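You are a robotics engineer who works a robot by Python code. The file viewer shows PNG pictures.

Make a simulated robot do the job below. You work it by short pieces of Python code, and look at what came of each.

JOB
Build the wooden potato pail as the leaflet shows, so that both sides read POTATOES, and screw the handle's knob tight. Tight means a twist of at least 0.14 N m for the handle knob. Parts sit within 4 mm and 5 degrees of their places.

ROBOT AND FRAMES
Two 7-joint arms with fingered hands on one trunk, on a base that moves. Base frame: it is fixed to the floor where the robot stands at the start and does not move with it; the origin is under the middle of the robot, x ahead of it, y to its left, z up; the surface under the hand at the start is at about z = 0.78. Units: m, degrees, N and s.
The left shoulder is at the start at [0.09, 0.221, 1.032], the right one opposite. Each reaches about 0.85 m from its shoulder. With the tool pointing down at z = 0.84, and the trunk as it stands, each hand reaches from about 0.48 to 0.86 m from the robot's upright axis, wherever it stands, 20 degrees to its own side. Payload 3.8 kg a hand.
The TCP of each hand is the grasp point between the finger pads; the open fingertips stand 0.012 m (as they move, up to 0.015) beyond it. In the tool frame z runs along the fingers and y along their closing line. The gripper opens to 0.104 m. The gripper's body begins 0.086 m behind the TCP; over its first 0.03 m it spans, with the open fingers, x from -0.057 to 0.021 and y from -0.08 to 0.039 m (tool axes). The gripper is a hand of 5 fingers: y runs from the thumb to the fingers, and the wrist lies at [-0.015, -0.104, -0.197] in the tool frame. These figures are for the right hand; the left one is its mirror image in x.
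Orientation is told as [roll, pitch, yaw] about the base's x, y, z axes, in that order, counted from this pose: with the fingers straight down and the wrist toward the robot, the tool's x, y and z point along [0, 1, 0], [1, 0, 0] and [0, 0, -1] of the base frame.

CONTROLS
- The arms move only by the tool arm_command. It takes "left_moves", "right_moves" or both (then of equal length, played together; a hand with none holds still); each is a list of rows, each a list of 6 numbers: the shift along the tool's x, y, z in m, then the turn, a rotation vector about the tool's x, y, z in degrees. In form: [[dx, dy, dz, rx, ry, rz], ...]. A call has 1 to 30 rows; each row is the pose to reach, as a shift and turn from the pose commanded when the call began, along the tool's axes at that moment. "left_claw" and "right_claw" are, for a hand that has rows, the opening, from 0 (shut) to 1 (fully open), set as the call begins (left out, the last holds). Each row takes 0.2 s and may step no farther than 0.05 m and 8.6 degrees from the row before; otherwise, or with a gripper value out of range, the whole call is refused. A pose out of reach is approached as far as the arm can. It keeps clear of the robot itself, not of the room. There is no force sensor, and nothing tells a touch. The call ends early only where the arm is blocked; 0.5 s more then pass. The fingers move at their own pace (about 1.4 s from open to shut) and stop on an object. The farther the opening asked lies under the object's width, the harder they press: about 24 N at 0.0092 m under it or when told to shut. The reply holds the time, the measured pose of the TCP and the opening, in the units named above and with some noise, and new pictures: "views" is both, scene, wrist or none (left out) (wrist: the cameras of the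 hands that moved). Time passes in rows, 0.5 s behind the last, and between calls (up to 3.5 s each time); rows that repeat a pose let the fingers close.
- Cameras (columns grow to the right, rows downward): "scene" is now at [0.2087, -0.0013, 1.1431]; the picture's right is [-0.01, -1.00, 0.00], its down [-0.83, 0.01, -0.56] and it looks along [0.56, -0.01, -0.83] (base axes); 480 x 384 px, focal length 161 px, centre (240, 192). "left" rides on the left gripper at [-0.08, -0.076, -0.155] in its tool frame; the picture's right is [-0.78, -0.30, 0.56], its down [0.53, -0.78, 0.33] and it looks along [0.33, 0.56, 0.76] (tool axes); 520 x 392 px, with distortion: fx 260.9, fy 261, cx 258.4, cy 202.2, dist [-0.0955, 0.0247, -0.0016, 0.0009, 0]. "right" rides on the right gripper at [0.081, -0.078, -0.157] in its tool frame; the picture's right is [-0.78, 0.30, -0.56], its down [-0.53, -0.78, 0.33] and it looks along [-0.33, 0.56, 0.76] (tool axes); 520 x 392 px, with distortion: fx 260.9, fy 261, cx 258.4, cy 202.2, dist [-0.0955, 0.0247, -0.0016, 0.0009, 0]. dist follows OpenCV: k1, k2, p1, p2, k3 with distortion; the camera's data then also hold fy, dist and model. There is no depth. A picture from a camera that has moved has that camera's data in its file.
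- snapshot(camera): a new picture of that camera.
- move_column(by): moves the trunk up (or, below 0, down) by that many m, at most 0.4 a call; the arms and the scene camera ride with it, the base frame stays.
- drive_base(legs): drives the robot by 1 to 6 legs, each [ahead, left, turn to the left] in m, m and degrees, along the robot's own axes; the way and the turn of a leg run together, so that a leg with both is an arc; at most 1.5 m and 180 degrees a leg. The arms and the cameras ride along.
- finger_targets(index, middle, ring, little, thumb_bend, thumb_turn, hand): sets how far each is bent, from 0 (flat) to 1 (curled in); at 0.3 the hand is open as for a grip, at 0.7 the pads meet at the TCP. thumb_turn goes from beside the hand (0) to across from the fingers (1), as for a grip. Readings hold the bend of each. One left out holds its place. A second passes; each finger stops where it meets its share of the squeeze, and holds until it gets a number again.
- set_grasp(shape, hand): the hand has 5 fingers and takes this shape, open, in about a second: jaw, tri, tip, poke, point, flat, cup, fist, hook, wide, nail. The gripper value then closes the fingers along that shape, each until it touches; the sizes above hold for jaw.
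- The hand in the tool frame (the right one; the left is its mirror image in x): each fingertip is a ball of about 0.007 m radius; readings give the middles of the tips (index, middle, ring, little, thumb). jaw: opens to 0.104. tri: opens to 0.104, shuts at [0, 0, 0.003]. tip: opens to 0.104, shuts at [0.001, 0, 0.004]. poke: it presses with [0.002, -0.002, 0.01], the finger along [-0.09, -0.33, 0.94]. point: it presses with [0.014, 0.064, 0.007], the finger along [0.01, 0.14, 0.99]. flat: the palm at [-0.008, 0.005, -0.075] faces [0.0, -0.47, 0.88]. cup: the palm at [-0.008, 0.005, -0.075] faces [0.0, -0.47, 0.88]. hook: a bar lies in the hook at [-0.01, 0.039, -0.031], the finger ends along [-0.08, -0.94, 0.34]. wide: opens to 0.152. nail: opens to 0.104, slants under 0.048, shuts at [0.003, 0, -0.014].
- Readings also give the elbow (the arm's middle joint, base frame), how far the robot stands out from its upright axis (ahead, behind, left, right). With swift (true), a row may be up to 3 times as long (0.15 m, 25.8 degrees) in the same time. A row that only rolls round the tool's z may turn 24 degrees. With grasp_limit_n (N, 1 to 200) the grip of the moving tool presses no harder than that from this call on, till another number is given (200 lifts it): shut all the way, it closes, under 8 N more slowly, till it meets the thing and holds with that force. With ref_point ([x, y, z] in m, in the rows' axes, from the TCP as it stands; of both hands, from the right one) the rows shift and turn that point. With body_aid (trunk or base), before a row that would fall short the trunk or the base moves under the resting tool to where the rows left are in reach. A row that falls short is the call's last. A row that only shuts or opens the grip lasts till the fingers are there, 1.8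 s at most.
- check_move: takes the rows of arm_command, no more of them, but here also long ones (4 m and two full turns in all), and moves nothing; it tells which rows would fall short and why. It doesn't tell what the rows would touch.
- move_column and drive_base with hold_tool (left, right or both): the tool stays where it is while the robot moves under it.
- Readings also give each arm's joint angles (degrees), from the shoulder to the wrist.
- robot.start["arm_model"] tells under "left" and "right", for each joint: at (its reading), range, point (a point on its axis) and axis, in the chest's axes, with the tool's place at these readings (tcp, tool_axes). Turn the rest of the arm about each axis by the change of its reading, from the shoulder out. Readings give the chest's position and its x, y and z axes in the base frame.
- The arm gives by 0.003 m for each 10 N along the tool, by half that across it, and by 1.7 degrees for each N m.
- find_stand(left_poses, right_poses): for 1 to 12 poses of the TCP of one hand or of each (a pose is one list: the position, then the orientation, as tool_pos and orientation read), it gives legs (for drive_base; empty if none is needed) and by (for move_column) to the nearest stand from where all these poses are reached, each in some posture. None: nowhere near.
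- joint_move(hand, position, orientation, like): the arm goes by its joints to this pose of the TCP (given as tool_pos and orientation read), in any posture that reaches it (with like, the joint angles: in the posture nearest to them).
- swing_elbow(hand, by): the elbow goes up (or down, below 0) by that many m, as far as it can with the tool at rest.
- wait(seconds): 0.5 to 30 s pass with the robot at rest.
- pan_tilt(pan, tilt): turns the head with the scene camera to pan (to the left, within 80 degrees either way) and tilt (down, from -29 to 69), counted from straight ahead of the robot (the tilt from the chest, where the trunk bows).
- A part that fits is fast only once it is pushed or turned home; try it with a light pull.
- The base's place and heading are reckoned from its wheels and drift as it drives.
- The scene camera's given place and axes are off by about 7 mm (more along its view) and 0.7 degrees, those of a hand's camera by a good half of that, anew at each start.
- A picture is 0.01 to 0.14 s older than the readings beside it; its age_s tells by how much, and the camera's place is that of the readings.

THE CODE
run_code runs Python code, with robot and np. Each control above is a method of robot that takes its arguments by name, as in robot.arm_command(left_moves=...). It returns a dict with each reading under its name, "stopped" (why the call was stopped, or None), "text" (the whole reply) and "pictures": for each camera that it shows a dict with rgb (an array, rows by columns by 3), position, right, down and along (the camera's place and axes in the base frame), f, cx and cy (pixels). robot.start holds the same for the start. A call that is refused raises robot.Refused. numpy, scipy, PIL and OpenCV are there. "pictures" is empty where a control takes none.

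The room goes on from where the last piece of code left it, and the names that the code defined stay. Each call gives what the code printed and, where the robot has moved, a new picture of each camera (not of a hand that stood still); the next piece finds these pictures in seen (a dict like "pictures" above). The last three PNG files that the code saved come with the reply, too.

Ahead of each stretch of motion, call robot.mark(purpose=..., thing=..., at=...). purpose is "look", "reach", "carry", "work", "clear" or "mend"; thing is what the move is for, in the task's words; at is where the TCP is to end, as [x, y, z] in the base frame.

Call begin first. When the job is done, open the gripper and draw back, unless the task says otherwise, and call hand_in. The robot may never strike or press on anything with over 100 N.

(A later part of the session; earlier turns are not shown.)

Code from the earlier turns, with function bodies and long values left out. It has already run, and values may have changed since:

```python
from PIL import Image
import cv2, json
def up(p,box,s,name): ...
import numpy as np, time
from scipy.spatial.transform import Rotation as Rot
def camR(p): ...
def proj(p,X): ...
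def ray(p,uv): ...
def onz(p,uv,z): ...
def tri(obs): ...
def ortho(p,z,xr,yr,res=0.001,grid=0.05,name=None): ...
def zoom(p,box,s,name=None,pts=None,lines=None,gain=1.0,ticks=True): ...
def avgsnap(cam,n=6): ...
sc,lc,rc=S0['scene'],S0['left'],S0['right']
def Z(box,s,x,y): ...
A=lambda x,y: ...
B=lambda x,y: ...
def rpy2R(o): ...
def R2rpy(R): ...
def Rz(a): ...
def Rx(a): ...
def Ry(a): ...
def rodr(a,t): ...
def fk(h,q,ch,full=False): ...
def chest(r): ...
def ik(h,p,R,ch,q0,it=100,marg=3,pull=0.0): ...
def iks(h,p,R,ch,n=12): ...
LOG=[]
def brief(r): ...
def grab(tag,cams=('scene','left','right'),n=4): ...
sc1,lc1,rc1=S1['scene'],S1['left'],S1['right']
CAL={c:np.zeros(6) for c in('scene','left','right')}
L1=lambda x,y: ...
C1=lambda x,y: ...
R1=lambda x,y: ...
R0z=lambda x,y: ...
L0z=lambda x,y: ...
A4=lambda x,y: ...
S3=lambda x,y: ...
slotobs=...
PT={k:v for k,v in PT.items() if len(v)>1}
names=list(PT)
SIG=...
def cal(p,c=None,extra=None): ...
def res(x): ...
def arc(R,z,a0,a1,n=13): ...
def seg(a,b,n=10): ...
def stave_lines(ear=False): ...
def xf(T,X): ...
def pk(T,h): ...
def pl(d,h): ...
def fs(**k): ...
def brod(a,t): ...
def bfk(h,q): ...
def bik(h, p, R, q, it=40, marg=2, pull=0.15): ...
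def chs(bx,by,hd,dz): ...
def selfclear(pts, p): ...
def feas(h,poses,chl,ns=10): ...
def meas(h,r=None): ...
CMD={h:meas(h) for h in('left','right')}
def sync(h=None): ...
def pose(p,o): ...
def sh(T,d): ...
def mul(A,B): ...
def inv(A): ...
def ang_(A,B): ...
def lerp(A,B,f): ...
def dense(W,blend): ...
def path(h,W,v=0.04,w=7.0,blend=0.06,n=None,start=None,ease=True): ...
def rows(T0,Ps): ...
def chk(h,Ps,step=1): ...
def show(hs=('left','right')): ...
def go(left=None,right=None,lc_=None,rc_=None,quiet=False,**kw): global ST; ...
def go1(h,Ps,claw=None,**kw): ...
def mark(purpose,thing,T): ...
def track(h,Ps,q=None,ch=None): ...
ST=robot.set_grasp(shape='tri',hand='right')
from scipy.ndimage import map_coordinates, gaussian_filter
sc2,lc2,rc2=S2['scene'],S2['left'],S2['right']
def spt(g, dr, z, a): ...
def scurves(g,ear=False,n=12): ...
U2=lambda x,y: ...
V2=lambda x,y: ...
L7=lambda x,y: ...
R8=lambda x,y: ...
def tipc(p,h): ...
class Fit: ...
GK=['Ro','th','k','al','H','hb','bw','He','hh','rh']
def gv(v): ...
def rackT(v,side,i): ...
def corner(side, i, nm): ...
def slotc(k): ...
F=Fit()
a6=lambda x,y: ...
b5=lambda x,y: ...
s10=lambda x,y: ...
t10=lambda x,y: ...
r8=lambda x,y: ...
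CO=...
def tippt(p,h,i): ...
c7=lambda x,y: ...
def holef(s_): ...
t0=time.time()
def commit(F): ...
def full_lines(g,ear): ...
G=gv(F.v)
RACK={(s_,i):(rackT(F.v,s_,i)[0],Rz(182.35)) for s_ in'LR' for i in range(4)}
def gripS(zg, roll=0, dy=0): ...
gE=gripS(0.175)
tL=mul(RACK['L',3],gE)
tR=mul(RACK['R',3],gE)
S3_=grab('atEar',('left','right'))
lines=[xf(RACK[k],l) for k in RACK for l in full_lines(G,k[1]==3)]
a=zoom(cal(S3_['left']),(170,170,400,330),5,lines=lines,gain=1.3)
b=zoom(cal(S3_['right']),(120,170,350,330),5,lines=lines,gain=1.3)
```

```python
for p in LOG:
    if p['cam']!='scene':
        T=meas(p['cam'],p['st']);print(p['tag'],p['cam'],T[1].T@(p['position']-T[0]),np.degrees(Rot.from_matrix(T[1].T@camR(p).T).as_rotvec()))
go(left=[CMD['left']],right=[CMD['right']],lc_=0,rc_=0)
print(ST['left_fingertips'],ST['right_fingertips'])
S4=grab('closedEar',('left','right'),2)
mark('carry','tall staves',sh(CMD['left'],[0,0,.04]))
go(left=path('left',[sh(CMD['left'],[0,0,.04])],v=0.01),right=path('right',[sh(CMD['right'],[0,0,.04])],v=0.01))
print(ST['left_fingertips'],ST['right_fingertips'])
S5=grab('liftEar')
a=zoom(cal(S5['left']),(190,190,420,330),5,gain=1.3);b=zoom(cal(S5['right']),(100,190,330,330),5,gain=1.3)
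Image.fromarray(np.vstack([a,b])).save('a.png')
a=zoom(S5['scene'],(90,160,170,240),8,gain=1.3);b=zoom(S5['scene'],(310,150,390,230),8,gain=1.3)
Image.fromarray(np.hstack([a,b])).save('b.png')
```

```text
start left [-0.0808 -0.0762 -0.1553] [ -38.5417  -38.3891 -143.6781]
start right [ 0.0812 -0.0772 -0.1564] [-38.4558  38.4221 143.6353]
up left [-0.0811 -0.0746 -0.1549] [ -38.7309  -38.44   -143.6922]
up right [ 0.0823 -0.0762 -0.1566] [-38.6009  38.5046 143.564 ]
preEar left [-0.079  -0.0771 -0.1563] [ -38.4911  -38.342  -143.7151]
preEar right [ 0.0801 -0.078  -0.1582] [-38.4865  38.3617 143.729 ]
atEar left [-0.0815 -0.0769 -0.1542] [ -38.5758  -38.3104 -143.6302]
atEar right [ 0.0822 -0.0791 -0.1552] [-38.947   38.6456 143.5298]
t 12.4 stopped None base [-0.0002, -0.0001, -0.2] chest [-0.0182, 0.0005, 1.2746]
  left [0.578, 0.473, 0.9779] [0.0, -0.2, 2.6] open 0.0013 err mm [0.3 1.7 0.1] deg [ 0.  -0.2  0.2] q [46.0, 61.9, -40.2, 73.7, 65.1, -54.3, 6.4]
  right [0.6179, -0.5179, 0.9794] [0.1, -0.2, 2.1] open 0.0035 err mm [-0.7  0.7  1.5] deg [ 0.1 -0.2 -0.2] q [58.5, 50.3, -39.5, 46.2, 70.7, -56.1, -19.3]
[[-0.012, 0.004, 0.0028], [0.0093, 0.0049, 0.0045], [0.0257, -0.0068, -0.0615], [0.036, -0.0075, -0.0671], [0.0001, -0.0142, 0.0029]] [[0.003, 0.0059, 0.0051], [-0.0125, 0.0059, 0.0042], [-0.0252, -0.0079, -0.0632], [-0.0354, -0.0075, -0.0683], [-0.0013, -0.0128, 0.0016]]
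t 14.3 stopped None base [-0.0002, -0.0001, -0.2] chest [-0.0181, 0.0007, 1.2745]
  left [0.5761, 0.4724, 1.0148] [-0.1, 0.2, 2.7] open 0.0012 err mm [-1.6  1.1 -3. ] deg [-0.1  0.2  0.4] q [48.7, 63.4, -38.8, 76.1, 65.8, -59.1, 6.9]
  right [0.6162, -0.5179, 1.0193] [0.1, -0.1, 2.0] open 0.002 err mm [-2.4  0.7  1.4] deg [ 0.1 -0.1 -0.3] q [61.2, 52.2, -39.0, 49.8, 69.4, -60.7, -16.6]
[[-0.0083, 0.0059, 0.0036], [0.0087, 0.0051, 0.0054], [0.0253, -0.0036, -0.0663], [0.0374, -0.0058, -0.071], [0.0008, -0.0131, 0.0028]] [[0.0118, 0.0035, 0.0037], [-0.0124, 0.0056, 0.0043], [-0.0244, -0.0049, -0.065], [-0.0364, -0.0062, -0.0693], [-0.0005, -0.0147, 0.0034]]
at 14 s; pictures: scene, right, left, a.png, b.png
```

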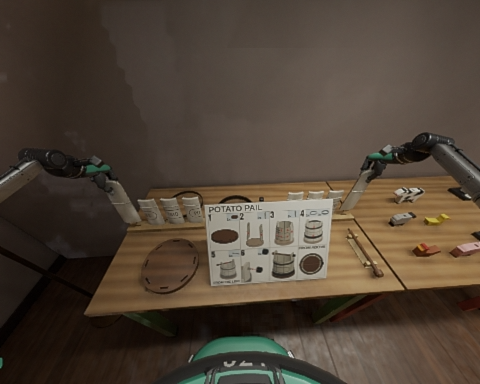

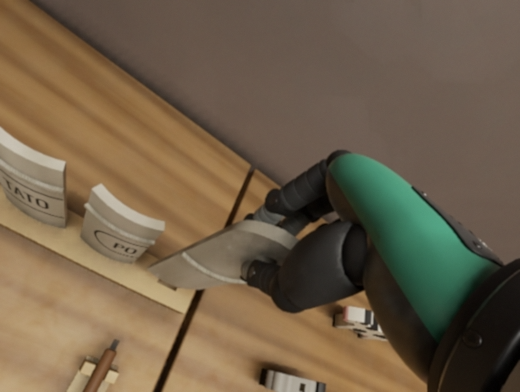

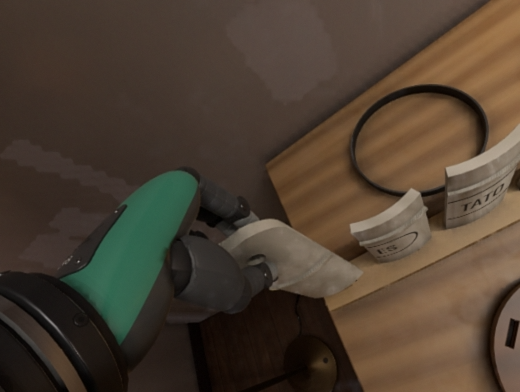

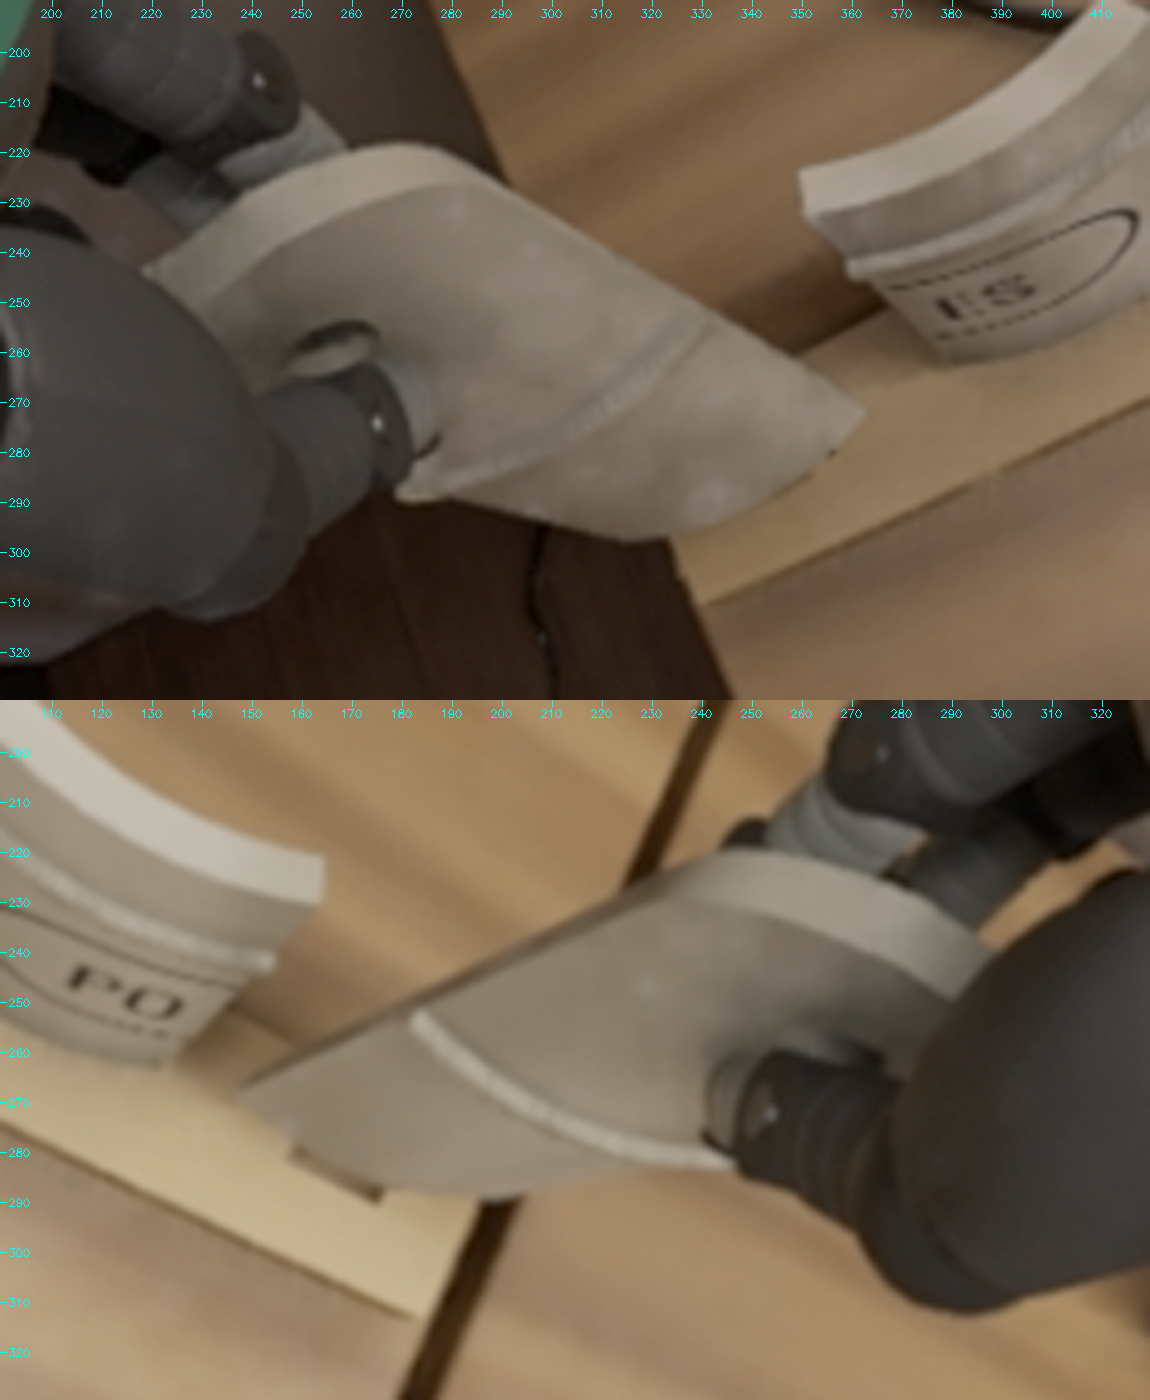

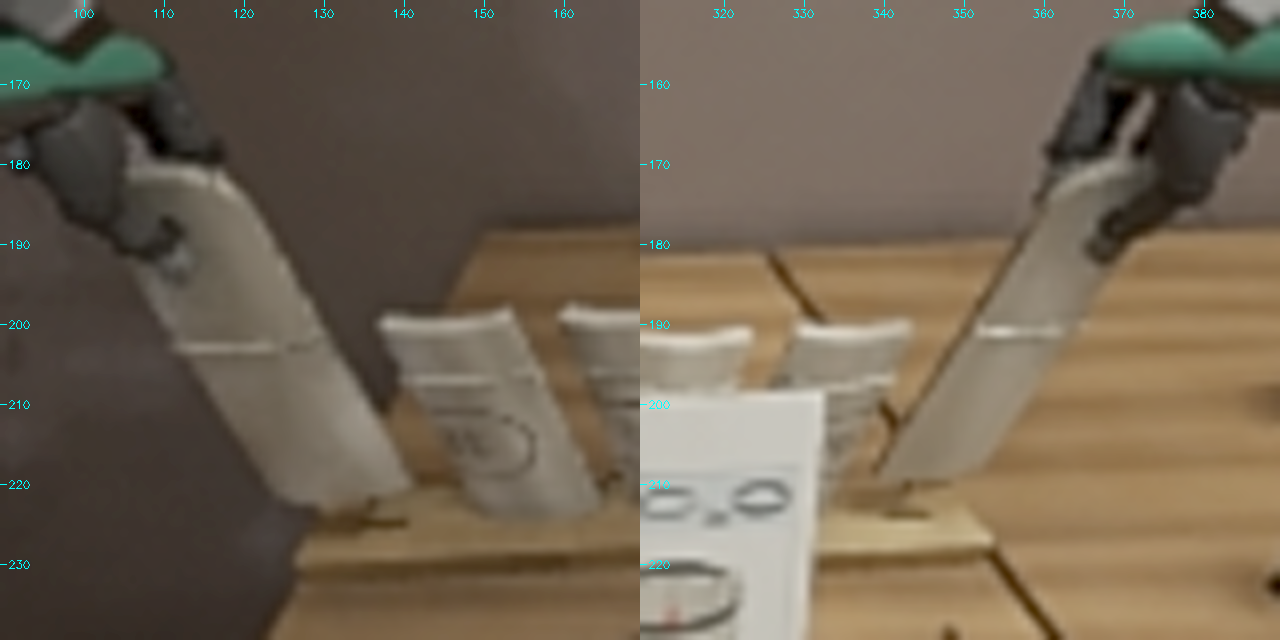

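```python
from matplotlib.path import Path as MPath
```

```text
Traceback (most recent call last):
  File "code22", line 2, in <module>
    from matplotlib.path import Path as MPath
ModuleNotFoundError: No module named 'matplotlib'
at 14 s; pictures: none, as the robot has not moved
```

```python
def inpoly(poly,uv): 
    poly=np.array(poly,np.float32).reshape(-1,1,2);return np.array([cv2.pointPolygonTest(poly,(float(u),float(v)),False)>=0 for u,v in uv])
HP={'left':[(0,255),(50,255),(110,195),(175,160),(205,162),(215,225),(240,250),(255,290),(255,320),(240,335),(140,335),(140,392),(0,392)],
    'right':[(520,250),(480,245),(410,175),(345,143),(315,150),(305,220),(278,255),(263,290),(265,320),(280,335),(380,325),(400,392),(520,392)]}
def handmask(p,tips=(4,)):
    h=p['cam']
    if h=='scene':return lambda uv:np.ones(len(uv),bool)
    q=cal(p);T=meas(h,p['st']);ft=np.array(p['st'][h+'_fingertips']);caps=[]
    for i in tips:
        b=np.array([ft[i][0],-0.045,-0.05]) if i==4 else np.array([ft[i][0],0.04,-0.05])
        caps+=[(proj(q,xf(T,ft[i]*(1-f)+b*f)),15+14*f) for f in np.linspace(0,1,8)]
    def m(uv):
        ok=~inpoly(HP[h],uv)
        for c,r in caps:ok&=np.linalg.norm(uv-c,axis=1)>r
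        return ok
    return m
def eartop(g,a): return g['He']-g['h0']+g['h0']*np.clip(1-np.abs(np.asarray(a)/g['al'])**g['pw'],0,1)**(1/g['pw'])
def inside(g,X,ear,s=0.0004):
    x=X[...,0]+g['Rs'];r=np.hypot(x,X[...,1]);a=np.degrees(np.arctan2(X[...,1],x));z=X[...,2];Ro=g['Ro']-g['k']*z
    top=eartop(g,a) if ear else g['H']
    return (r<Ro-s)&(r>Ro-g['th']+s)&(np.abs(a)<g['al']-s*630)&(z>s)&(z<top-s)
def visible(p,X,bodies,g):
    o=np.array(p['position']);d=o-X;d/=np.linalg.norm(d,axis=1)[:,None];t=np.r_[np.arange(0.001,0.03,0.001),np.arange(0.03,0.3,0.003)]
    Q=X[:,None]+d[:,None]*t[None,:,None];ok=np.ones(len(X),bool)
    for T,ear in bodies:ok&=~inside(g,(Q-T[0])@T[1],ear).any(1)
    return ok
def scurve(g,nm,ear):
    al=g['al'];n=14;u=np.linspace(-1,1,n)*al*0.9;v=np.linspace(0.04,0.96,n);top=g['He']-g['h0'] if ear else g['H'];th=g['th']
    v=np.where(np.abs(v*top-g['hb'])<0.009,(g['hb']+0.011*np.sign(v*top-g['hb']))/top,v) if nm[0]=='o' else v
    if nm=='bot':return spt(g,0,0,u)
    if nm=='ibot':return spt(g,-th,0,u)
    if nm in('oA','oB','iA','iB'):return spt(g,0 if nm[0]=='o' else -th,v*top,al*(-1 if nm[1]=='A' else 1))
    if nm in('to','ti'):
        if ear:u=al*np.sin(np.linspace(-1.25,1.25,20))
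        return spt(g,0 if nm=='to' else -th,eartop(g,u) if ear else g['H'],u)
    if nm in('tA','tB'):w=np.linspace(-0.3,-0.7,3)*th;return spt(g,w,g['H']+0*w,al*(-1 if nm[1]=='A' else 1))
    if nm=='bead':return spt(g,g['bw'],g['hb'],u)
GK=['Ro','th','k','al','H','hb','bw','He','hh','rh','h0','pw']
F.add('G',np.r_[F.v['G'][:10],0.024,2.2],[.004,.003,.05,1,.02,.02,.002,.02,.02,.002,.01,.5]);G=gv(F.v)
def add_stave_edges(F,p,Tf,ear,bodies,mask,name,sig=0.6,cur=None,gf=None):
    gf=gf or gv;g=gf(F.v);q=F.cam(p)
    for nm in cur or (['bot','oA','oB','iA','iB','to','ti']+([] if ear else['tA','tB'])):
        X=xf(Tf(F.v),scurve(g,nm,ear));vis=visible(q,X,bodies,g)&(((X-q['position'])@q['along'])>0.03)
        if nm[0] in'oi' and nm[1] in'AB':
            # of two side edges that lie close together keep the outline only
            o=('i' if nm[0]=='o' else 'o')+nm[1];Y=xf(Tf(F.v),scurve(g,o,ear));uv=proj(q,X);uy=proj(q,Y);c=proj(q,xf(Tf(F.v),spt(g,0,0.07,0)))
            d=uv[-1]-uv[0];nn=np.array([-d[1],d[0]])/np.linalg.norm(d);nn*=np.sign((uv[7]-c)@nn)
            if ((uv-uy)@nn).mean()<0:continue
        if not vis.any():continue
        F.edge(p,(lambda nm:lambda v:xf(Tf(v),scurve(gf(v),nm,ear)))(nm),sig,name+nm,mask=(lambda vis:lambda uv:vis&mask(uv))(vis),thr=2.5)
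def slotedge(k,side,df=lambda v:v['disc']):
    def f(v):
        d=df(v);w,l=v['slot']/2;u=np.linspace(-.75,.75,7);s3=np.linspace(-.3,.3,2)
        P_=[np.c_[w+0*u,l*u],np.c_[-w+0*u,-l*u],np.c_[-w*s3,l+0*s3],np.c_[w*s3,-l+0*s3]][side]
        R=Rz(d[3]+45*k);return np.c_[P_+[d[4],0],np.zeros(len(P_))]@R.T+d[:3]
    return f
F.add('slot',[0.007,0.028],.002)
bodies=[(rackT(F.v,s_,i),i==3) for s_ in'LR' for i in range(4)]
use=[(lc,'L',[0]),(lc1,'L',[0,1,2]),(lc2,'L',[1,2,3]),(S3_['left'],'L',[1,2,3]),(S5['left'],'L',[1,2]),(rc1,'R',[0,1]),(rc2,'R',[1,2,3]),(S3_['right'],'R',[1,2,3]),(S5['right'],'R',[1,2]),(sc,'L',[1,2,3])]
for p,s_,I in use:
    for i in I:add_stave_edges(F,p,(lambda s_,i:lambda v:rackT(v,s_,i))(s_,i),i==3,bodies,handmask(p),f'{s_}{i}',sig=0.8)
for p in(lc,lc1,lc2,S3_['left'],S5['left']):
    for k in range(8):
        if p is lc and k==2:continue
        for sd_ in range(4):F.edge(p,slotedge(k,sd_),0.6,'slot',pol=-1)
t0=time.time()
for r_ in(3,2):F.search(r_);F.solve(2)
print(time.time()-t0)
F.rep(['cal_scene','cal_left','cal_right','disc','slot','G','rackL','rackR','pitch','lean']+[k for k in F.v if k[:4]=='pic_' or k[:2]=='st'],2)
def viz(F,p,box,s,name=None,extra=None,gain=1.3):
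    q=F.cam(p);L=[proj(q,t['fn'](F.v)) for t in F.terms if t['kind']=='e' and t['p'] is p]+list(extra or [])
    c=zoom(q,box,s,lines=L,gain=gain);x0,y0=max(int(box[0]),0),max(int(box[1]),0)
    for t in F.terms:
        if t['kind']=='e' and t['p'] is p and t['ok'] is not None:
            for u in t['uv'][t['ok']]:cv2.circle(c,tuple(int(round(a)) for a in (u-[x0,y0]+.5)*s-.5),2,(255,0,0),-1)
    if name:Image.fromarray(c).save(name)
    return c
Image.fromarray(np.vstack([viz(F,S3_['left'],(200,140,520,310),4.5),viz(F,S3_['right'],(0,140,320,310),4.5)])).save('a.png')
viz(F,lc,(270,230,430,392),7,'b.png')
```

```text
9.968667268753052
rms 0.75 med 0.26
cal_scene [-4.9 -3.3 -0.4] [-0.9   0.2   0.39] [-0.0016 -0.0009 -0.3521 -0.3053] sd [1.2 1.3 1.8]
cal_left [-1.2 -6.5 -8.2] [-0.37  0.37  0.34] [-0.0024  0.0003 -0.7128 -1.1693] sd [0.6 0.6 1.4]
cal_right [-2.8  1.4  4. ] [ 0.13  0.24 -0.42] [ 0.0069 -0.0009 -0.0176 -0.4865] sd [0.6 0.6 1.4]
disc [0.3931 0.266  0.8007 2.4284 0.0904] sd [0.0008 0.0007 0.0016 0.0979 0.0002]
slot [-0.0056  0.0283] sd [0.0002 0.0006]
G [ 0.0945  0.0089  0.0346 21.9263  0.1475  0.1137  0.003   0.2165  0.1882  0.007   0.0331  2.3819] sd [0.0005 0.0001 0.0021 0.1351 0.0005 0.0199 0.002  0.0008 0.001  0.002  0.0022 0.1317]
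rackL [0.5805 0.2012 0.8005 2.3171] sd [0.0011 0.0006 0.0016 0.1253]
rackR [ 0.5995 -0.2485  0.8006  2.3619] sd [0.0011 0.0006 0.0016 0.1297]
pitch [0.0903] sd [0.0002]
lean [-1.0535] sd [0.1719]
stL0 [-0.0002  0.     -0.0149] sd [0.0003 0.0003 0.2474]
stL1 [ 0.     -0.0001  0.2234] sd [0.0002 0.0002 0.1817]
stL2 [0.0002 0.0001 0.0579] sd [0.0002 0.0002 0.1784]
stL3 [-0.     -0.0001 -0.0384] sd [0.0003 0.0003 0.2182]
stR0 [ 0.     -0.0001  0.1288] sd [0.0003 0.0004 0.275 ]
stR1 [-0.0002  0.0004 -0.0865] sd [0.0003 0.0003 0.2066]
stR2 [-0.     -0.0002 -0.0568] sd [0.0002 0.0002 0.1796]
stR3 [ 0.0001  0.     -0.1544] sd [0.0003 0.0003 0.2228]
pic_start_scene [-0.  -0.1 -0. ] [-0.03  0.01  0.01] [] sd [0.5 0.5 0.5]
pic_start_left [0.2 0.  0.3] [-0.    0.01 -0.09] [] sd [0.4 0.4 0.4]
pic_up_left [-0.2  0.1 -0.2] [-0.1  -0.01 -0.07] [] sd [0.5 0.4 0.5]
pic_up_scene [-0.  0.  0.] [-0.01  0.    0.  ] [] sd [0.5 0.5 0.5]
pic_up_right [-0.3  0.5  0.2] [-0.08 -0.03 -0.07] [] sd [0.5 0.5 0.5]
pic_start_right [ 0.1 -0.1 -0.2] [0.02 0.06 0.05] [] sd [0.4 0.4 0.4]
pic_preEar_left [ 0.3 -0.2  0.3] [0.01 0.06 0.01] [] sd [0.4 0.4 0.4]
pic_preEar_right [-0.1 -0.4  0.4] [-0.02  0.01 -0.03] [] sd [0.4 0.3 0.4]
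pic_atEar_left [-0.8 -0.3 -0.3] [-0.01 -0.07  0.08] [] sd [0.4 0.4 0.4]
pic_liftEar_left [ 0.5  0.2 -0.3] [0.06 0.06 0.1 ] [] sd [0.4 0.4 0.4]
pic_atEar_right [ 0.5  0.1 -0. ] [0.07 0.02 0.05] [] sd [0.4 0.4 0.4]
pic_liftEar_right [-0.2 -0.  -0.2] [ 0.02 -0.03 -0.06] [] sd [0.4 0.4 0.4]
  bad leafTR start scene [-2.2 -0.1]
  bad L2boL preEar left [3.9 1.2]
at 14 s; pictures: a.png, b.png
```

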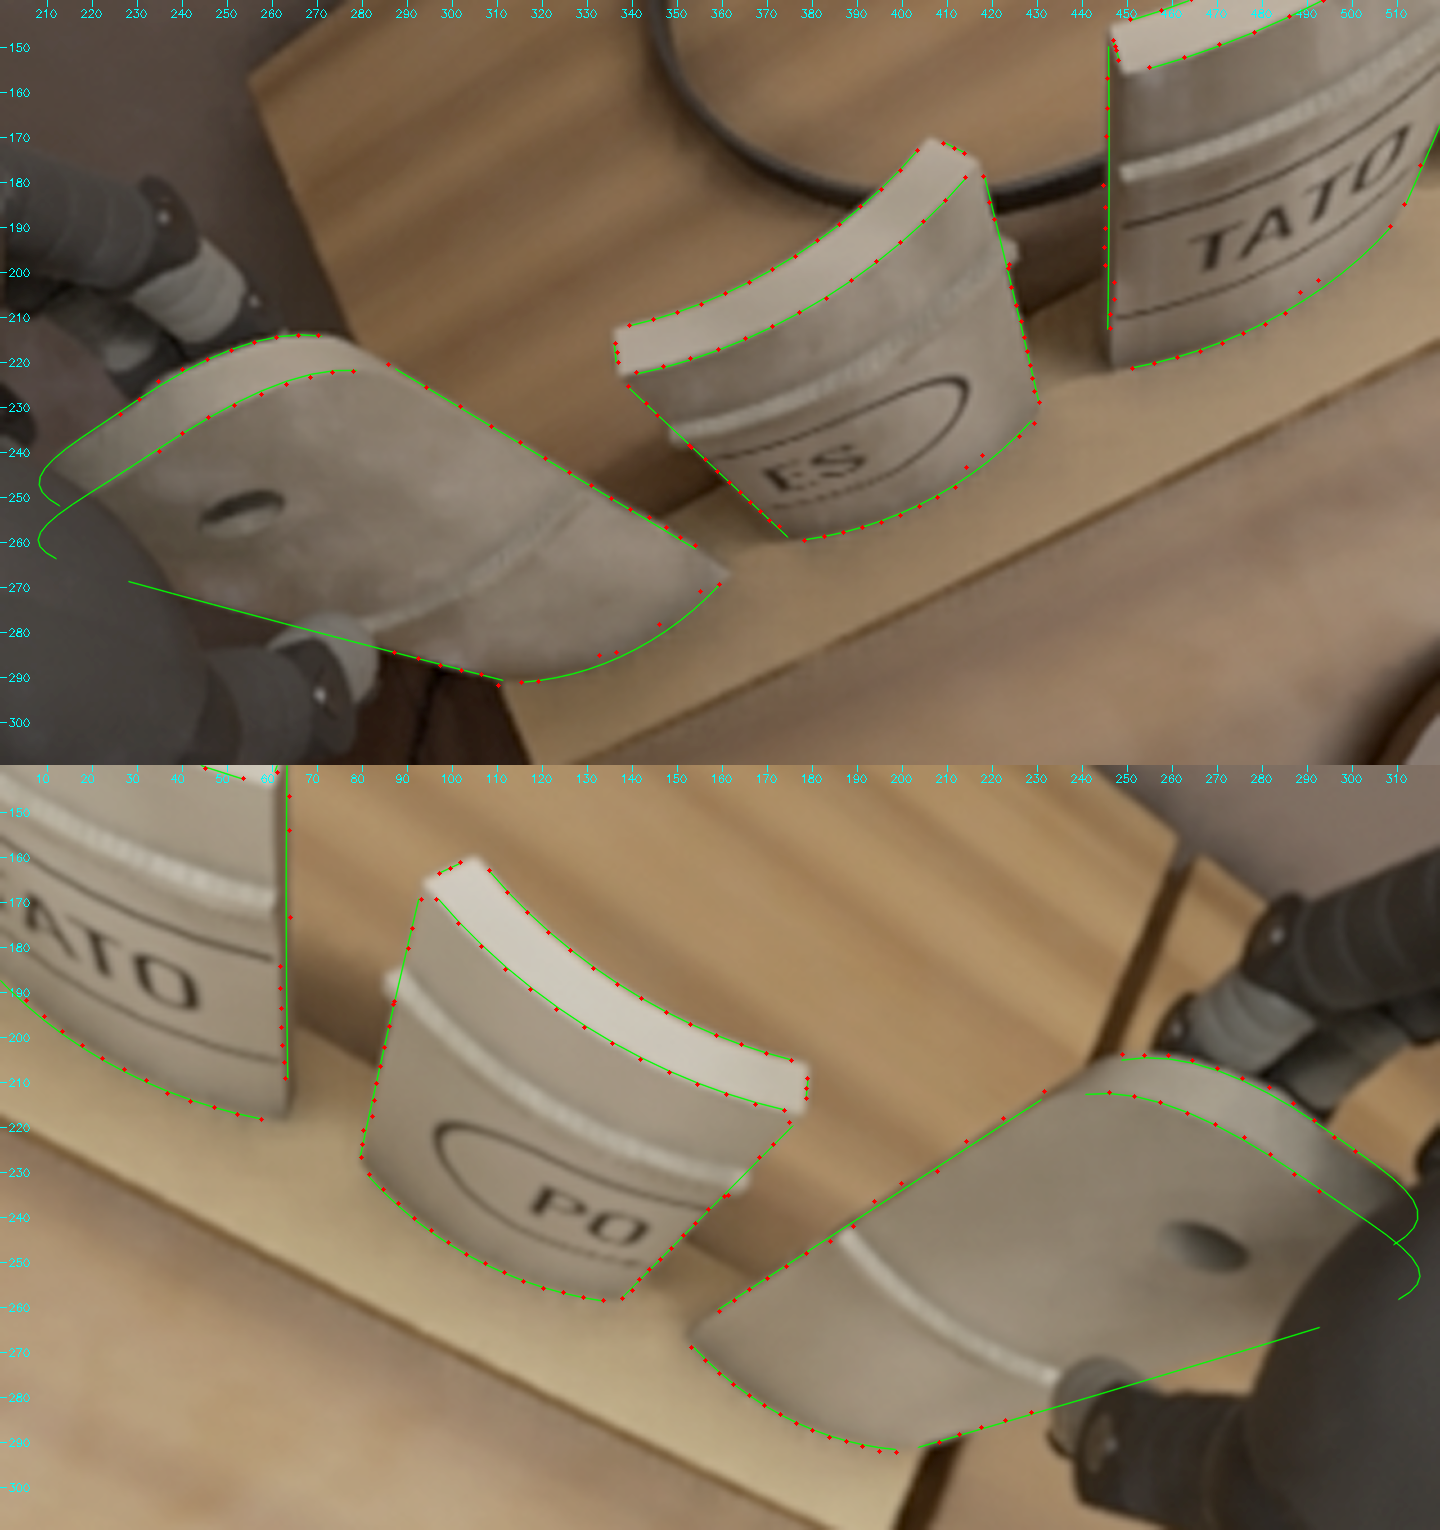

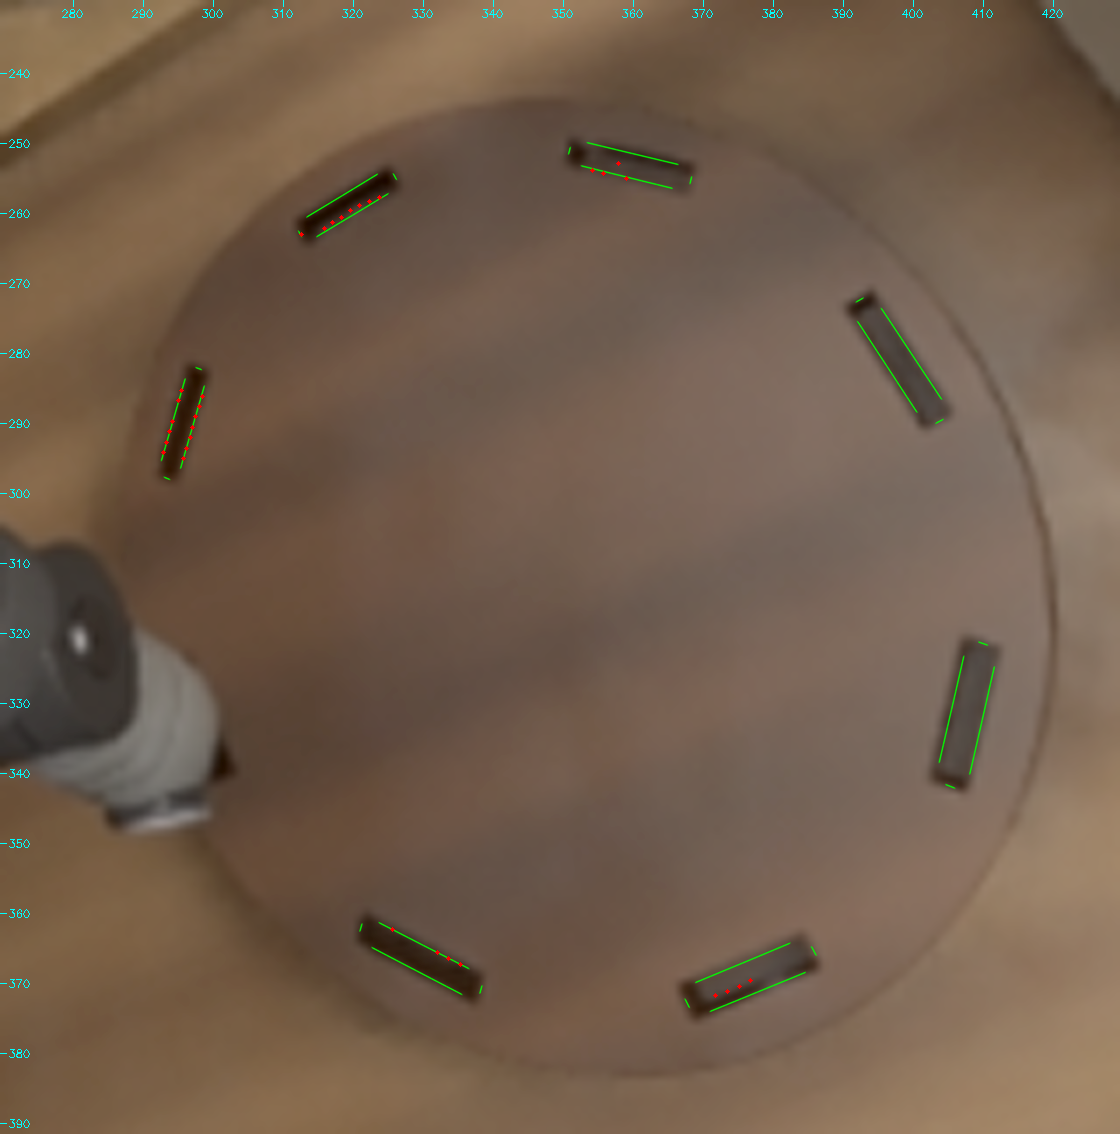

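```python
GK=['Ro','th','k','al','H','hb','bw','He','hh','rh','h0','pw','da']
def spt(g,dr,z,a):
    z,a=np.broadcast_arrays(np.asarray(z,float),np.radians(a));R=g['Ro']-g['k']*z+dr;a=a*(1+g.get('da',0)*z)
    return np.stack([R*np.cos(a)-g['Rs'],R*np.sin(a),z],-1)
def inside(g,X,ear,s=0.0004):
    x=X[...,0]+g['Rs'];r=np.hypot(x,X[...,1]);z=X[...,2];a=np.degrees(np.arctan2(X[...,1],x))/(1+g.get('da',0)*z);Ro=g['Ro']-g['k']*z
    top=eartop(g,a) if ear else g['H']
    return (r<Ro-s)&(r>Ro-g['th']+s)&(np.abs(a)<g['al']-s*630)&(z>s)&(z<top-s)
g0=np.r_[F.v['G'][:12],0.2];g0[2]=0.053
F.add('G',g0,[.004,.003,.05,1,.02,.02,.002,.02,.02,.002,.01,.5,.5]);F.add('lean',0,0.01);F.add('slot',[0.007,0.028],.002)
F.terms=[t for t in F.terms if t['name']!='L2boL']
for t in F.terms:
    if t['name']=='slot':t['pol']=1
for r_ in(2,1.5):F.search(r_);F.solve(2)
F.rep(['cal_scene','cal_left','cal_right','disc','slot','G','rackL','rackR','pitch','lean'],2)
commit(F);G=gv(F.v);DISC=F.v['disc'].copy();SLOT=F.v['slot'].copy()
RACK={(s_,i):rackT(F.v,s_,i) for s_ in'LR' for i in range(4)}
# nominal camera mounts, to read the tool pose out of a hand picture
MNT={}
for h in('left','right'):
    L=[(meas(h,p['st']),p) for p in LOG if p['cam']==h]
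    MNT[h]=(np.mean([T[1].T@(p['position']-T[0]) for T,p in L],0),Rot.from_matrix([T[1].T@camR(p).T for T,p in L]).mean().as_matrix())
def toolof(p): return mul((np.array(p['position']),Rot.from_matrix(camR(p).T).as_matrix()),inv(MNT[p['cam']]))
def dT(T,d): return (T[0]+T[1]@d[:3],T[1]@Rot.from_rotvec(d[3:]).as_matrix())
def about(T,c,d):
    # move T by d (own axes), turning about its point c
    R=Rot.from_rotvec(d[3:]).as_matrix();return mul(T,(np.array(c)-R@np.array(c)+d[:3],R))
def fit_held(pics_,h,T0,ear,zg,others=(),pts=(),sig=(0.004,6),rs=(7,5,3,2,1.5),scene_sig=(0.0007,0.1)):
    f=Fit();f.add('d',np.zeros(6),np.r_[[sig[0]]*3,[np.radians(sig[1])]*3]);Tf=lambda v:about(T0,[0,0,zg],v['d'])
    for p in pics_:f.pic(p,(0.0002,0.03) if p['cam']==h else scene_sig)
    for p,X,uv in pts:f.pt(p,(lambda X:lambda v:xf(Tf(v),X))(X),uv,1.0)
    if pts:f.solve(3)
    for r_ in rs:
        f.terms=[t for t in f.terms if t['kind']!='e']
        for p in pics_:
            if p['cam']!=h and r_>3.5:continue
            m=handmask(p)
            if p['cam']=='scene':
                c=proj(cal(p),xf(Tf(f.v),[0,0,zg]));d=proj(cal(p),xf(Tf(f.v),[0,0,zg-0.025]))-c
                m=(lambda c,d:lambda uv:(uv-c)@d>d@d)(c,d)
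            add_stave_edges(f,p,Tf,ear,[(Tf(f.v),ear)]+list(others),m,'',sig=0.6 if p['cam']!='scene' else 0.45,gf=lambda v:G)
        f.search(r_ if True else 0);f.solve(2)
    return Tf(f.v),f
HELD={}
ims=[]
for h,key,pts in(('left',('L',3),[(spt(G,0,0,G['al']),Z((190,190),5,866,412)),(spt(G,0,G['hh'],0),Z((190,190),5,334,347))]),('right',('R',3),[(spt(G,0,0,-G['al']),Z((100,190),5,238,398)),(spt(G,0.003,G['hb'],-G['al']),Z((100,190),5,412,322))])):
    p=S5[h];Tt=toolof(p);T0=mul(sh(Tt,Tt[1]@[0,-0.004,0]),inv(gE))
    T,f=fit_held([p,S5['scene']],h,T0,True,0.172,pts=[(p,X,uv) for X,uv in pts],rs=(5,3,2,1.5))
    HELD[h]=mul(inv(Tt),T);print(h,'d',f.v['d'][:3]*1e3,np.degrees(f.v['d'][3:]),'sd',f.sd['d'][:3]*1e3,np.degrees(f.sd['d'][3:]),f.rms,'tenon in tool',HELD[h][0])
    c=proj(cal(S5['scene']),xf(T,[0,0,0.1]))
    ims.append(np.hstack([viz(f,p,(190,190,400,330) if h=='left' else (120,190,330,330),5),viz(f,S5['scene'],(int(c[0])-25,int(c[1])-35,int(c[0])+25,int(c[1])+35),10)]))
Image.fromarray(np.vstack(ims)).save('a.png')
```

```text
rms 0.49 med 0.22
cal_scene [-4.9 -3.   0.1] [-0.82  0.19  0.45] [-0.0023 -0.0011 -0.3867 -0.458 ] sd [1.2 1.3 1.8]
cal_left [-1.1 -6.4 -8.4] [-0.37  0.37  0.3 ] [-0.0002 -0.0004 -0.387  -1.1216] sd [0.6 0.6 1.4]
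cal_right [-2.7  1.4  4.1] [ 0.11  0.23 -0.41] [ 0.0059  0.0001  0.0263 -0.4877] sd [0.6 0.6 1.4]
disc [0.394  0.2668 0.7995 2.4051 0.0906] sd [0.0008 0.0006 0.0015 0.0921 0.0002]
slot [0.0071 0.029 ] sd [0.0001 0.0002]
G [ 0.095   0.0089  0.0525 21.8003  0.1479  0.1148  0.003   0.2174  0.1892  0.007   0.0348  2.4047  0.2276] sd [0.0005 0.0001 0.0021 0.1342 0.0005 0.02   0.002  0.0008 0.001  0.002  0.0024 0.1338 0.036 ]
rackL [0.5814 0.2015 0.7995 2.3896] sd [0.001  0.0006 0.0016 0.1245]
rackR [ 0.6    -0.2485  0.7996  2.3149] sd [0.001  0.0006 0.0016 0.1295]
pitch [0.0902] sd [0.0002]
lean [-0.0001] sd [0.01]
  bad leafTR start scene [-2.3 -0.1]
left d [ 2.0055  1.1016 -2.8394] [-0.6101 -0.4227  2.3398] sd [0.6952 0.5786 1.332 ] [0.1778 0.165  0.4005] 0.5692639508354792 tenon in tool [ 0.0007 -0.014   0.1778]
right d [ 3.3623  1.2973 -2.1262] [-0.4781  2.0589  8.0042] sd [0.758  0.6106 1.4753] [0.2208 0.1681 0.3651] 1.1852053733327688 tenon in tool [ 0.0006 -0.008   0.177 ]
at 14 s; pictures: a.png
```

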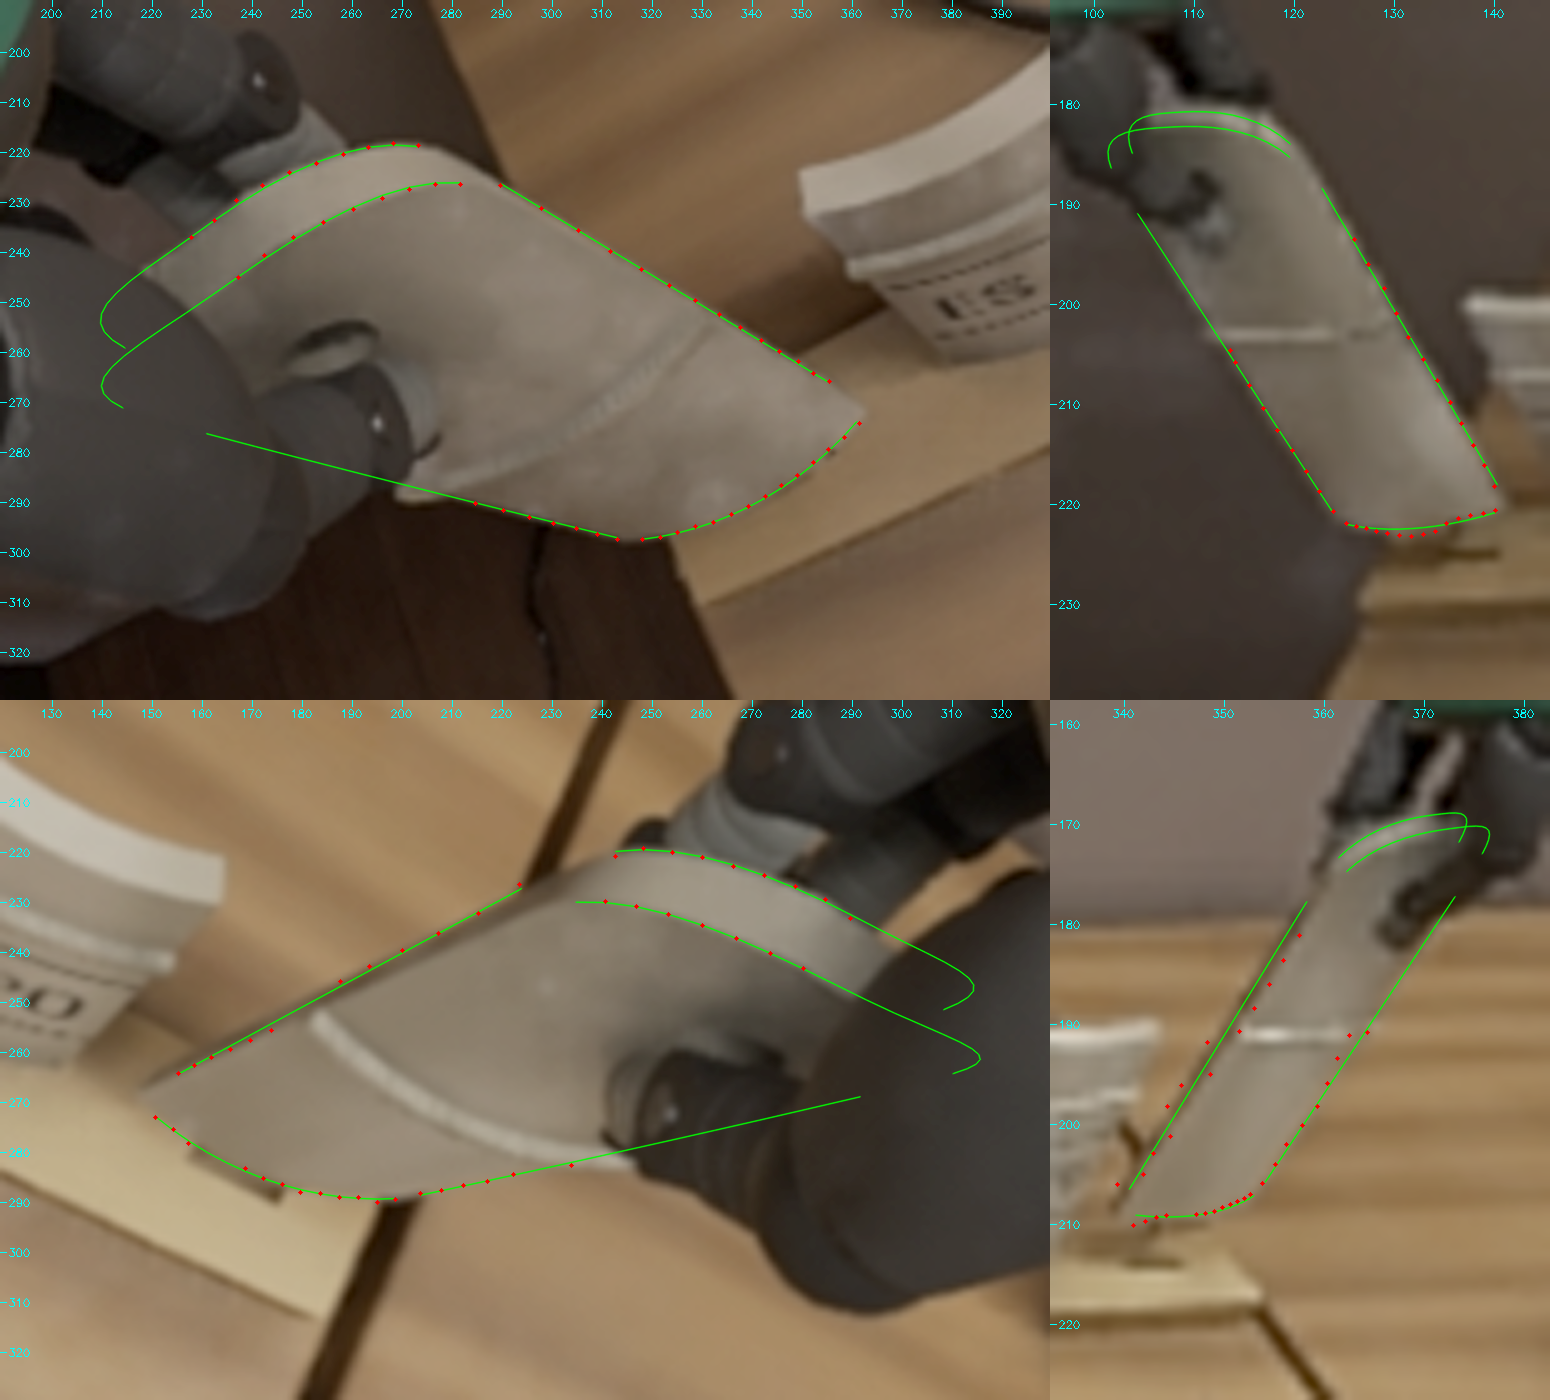

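```python
def slotT(k,d=None):
    d=DISC if d is None else d;R=Rz(d[3]+45*k);return (d[:3]+R@[d[4],0,0],R)
def toolfor(h,T): return mul(T,inv(HELD[h]))
CMD['left']=toolof(S5['left'])
tgt=toolfor('left',sh(slotT(2),[0,0,0.024]))
W=[(np.array([0.50,0.455,1.03]),Rz(-20)@CMD['left'][1]),sh(tgt,[0.005,0.005,0.025]),tgt]
pL=path('left',W,blend=0.04);print(len(pL),chk('left',pL))
mark('carry','left tall stave',tgt)
go(left=pL)
S6=grab('hovEarL',('left','scene'))
def slot_lines(ks=range(8),d=None):
    w,l=SLOT/2;return [xf(slotT(k,d),[[w,l,0],[w,-l,0],[-w,-l,0],[-w,l,0],[w,l,0]]) for k in ks]
T=mul(toolof(S6['left']),HELD['left'])
L=slot_lines()+[(xf(T,l),1) for l in full_lines(G,True)]
zoom(cal(S6['left']),(220,130,470,340),5.5,'a.png',lines=L,gain=1.3)
zoom(cal(S6['scene']),(90,180,210,300),9,'b.png',lines=L,gain=1.3)
```

```text
16 every row is in reach
left fingertips at the last pose, as now bent (base frame): [[0.383, 0.339, 1.001], [0.4, 0.339, 1.0], [0.417, 0.349, 1.07], [0.429, 0.35, 1.075], [0.392, 0.358, 1.002]]
t 18.1 stopped None base [-0.0002, -0.0001, -0.2] chest [-0.0195, 0.0, 1.2734]
  left [0.3903, 0.3429, 1.0058] [-0.8, -0.7, -90.0] open 0.0013 err mm [-1.1 -1.8  4.4] deg [-0.3  0.2 -0.1] q [34.1, 77.1, -35.4, 96.9, 115.9, -81.0, -79.1]
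at 18 s; pictures: scene, left, a.png, b.png
```

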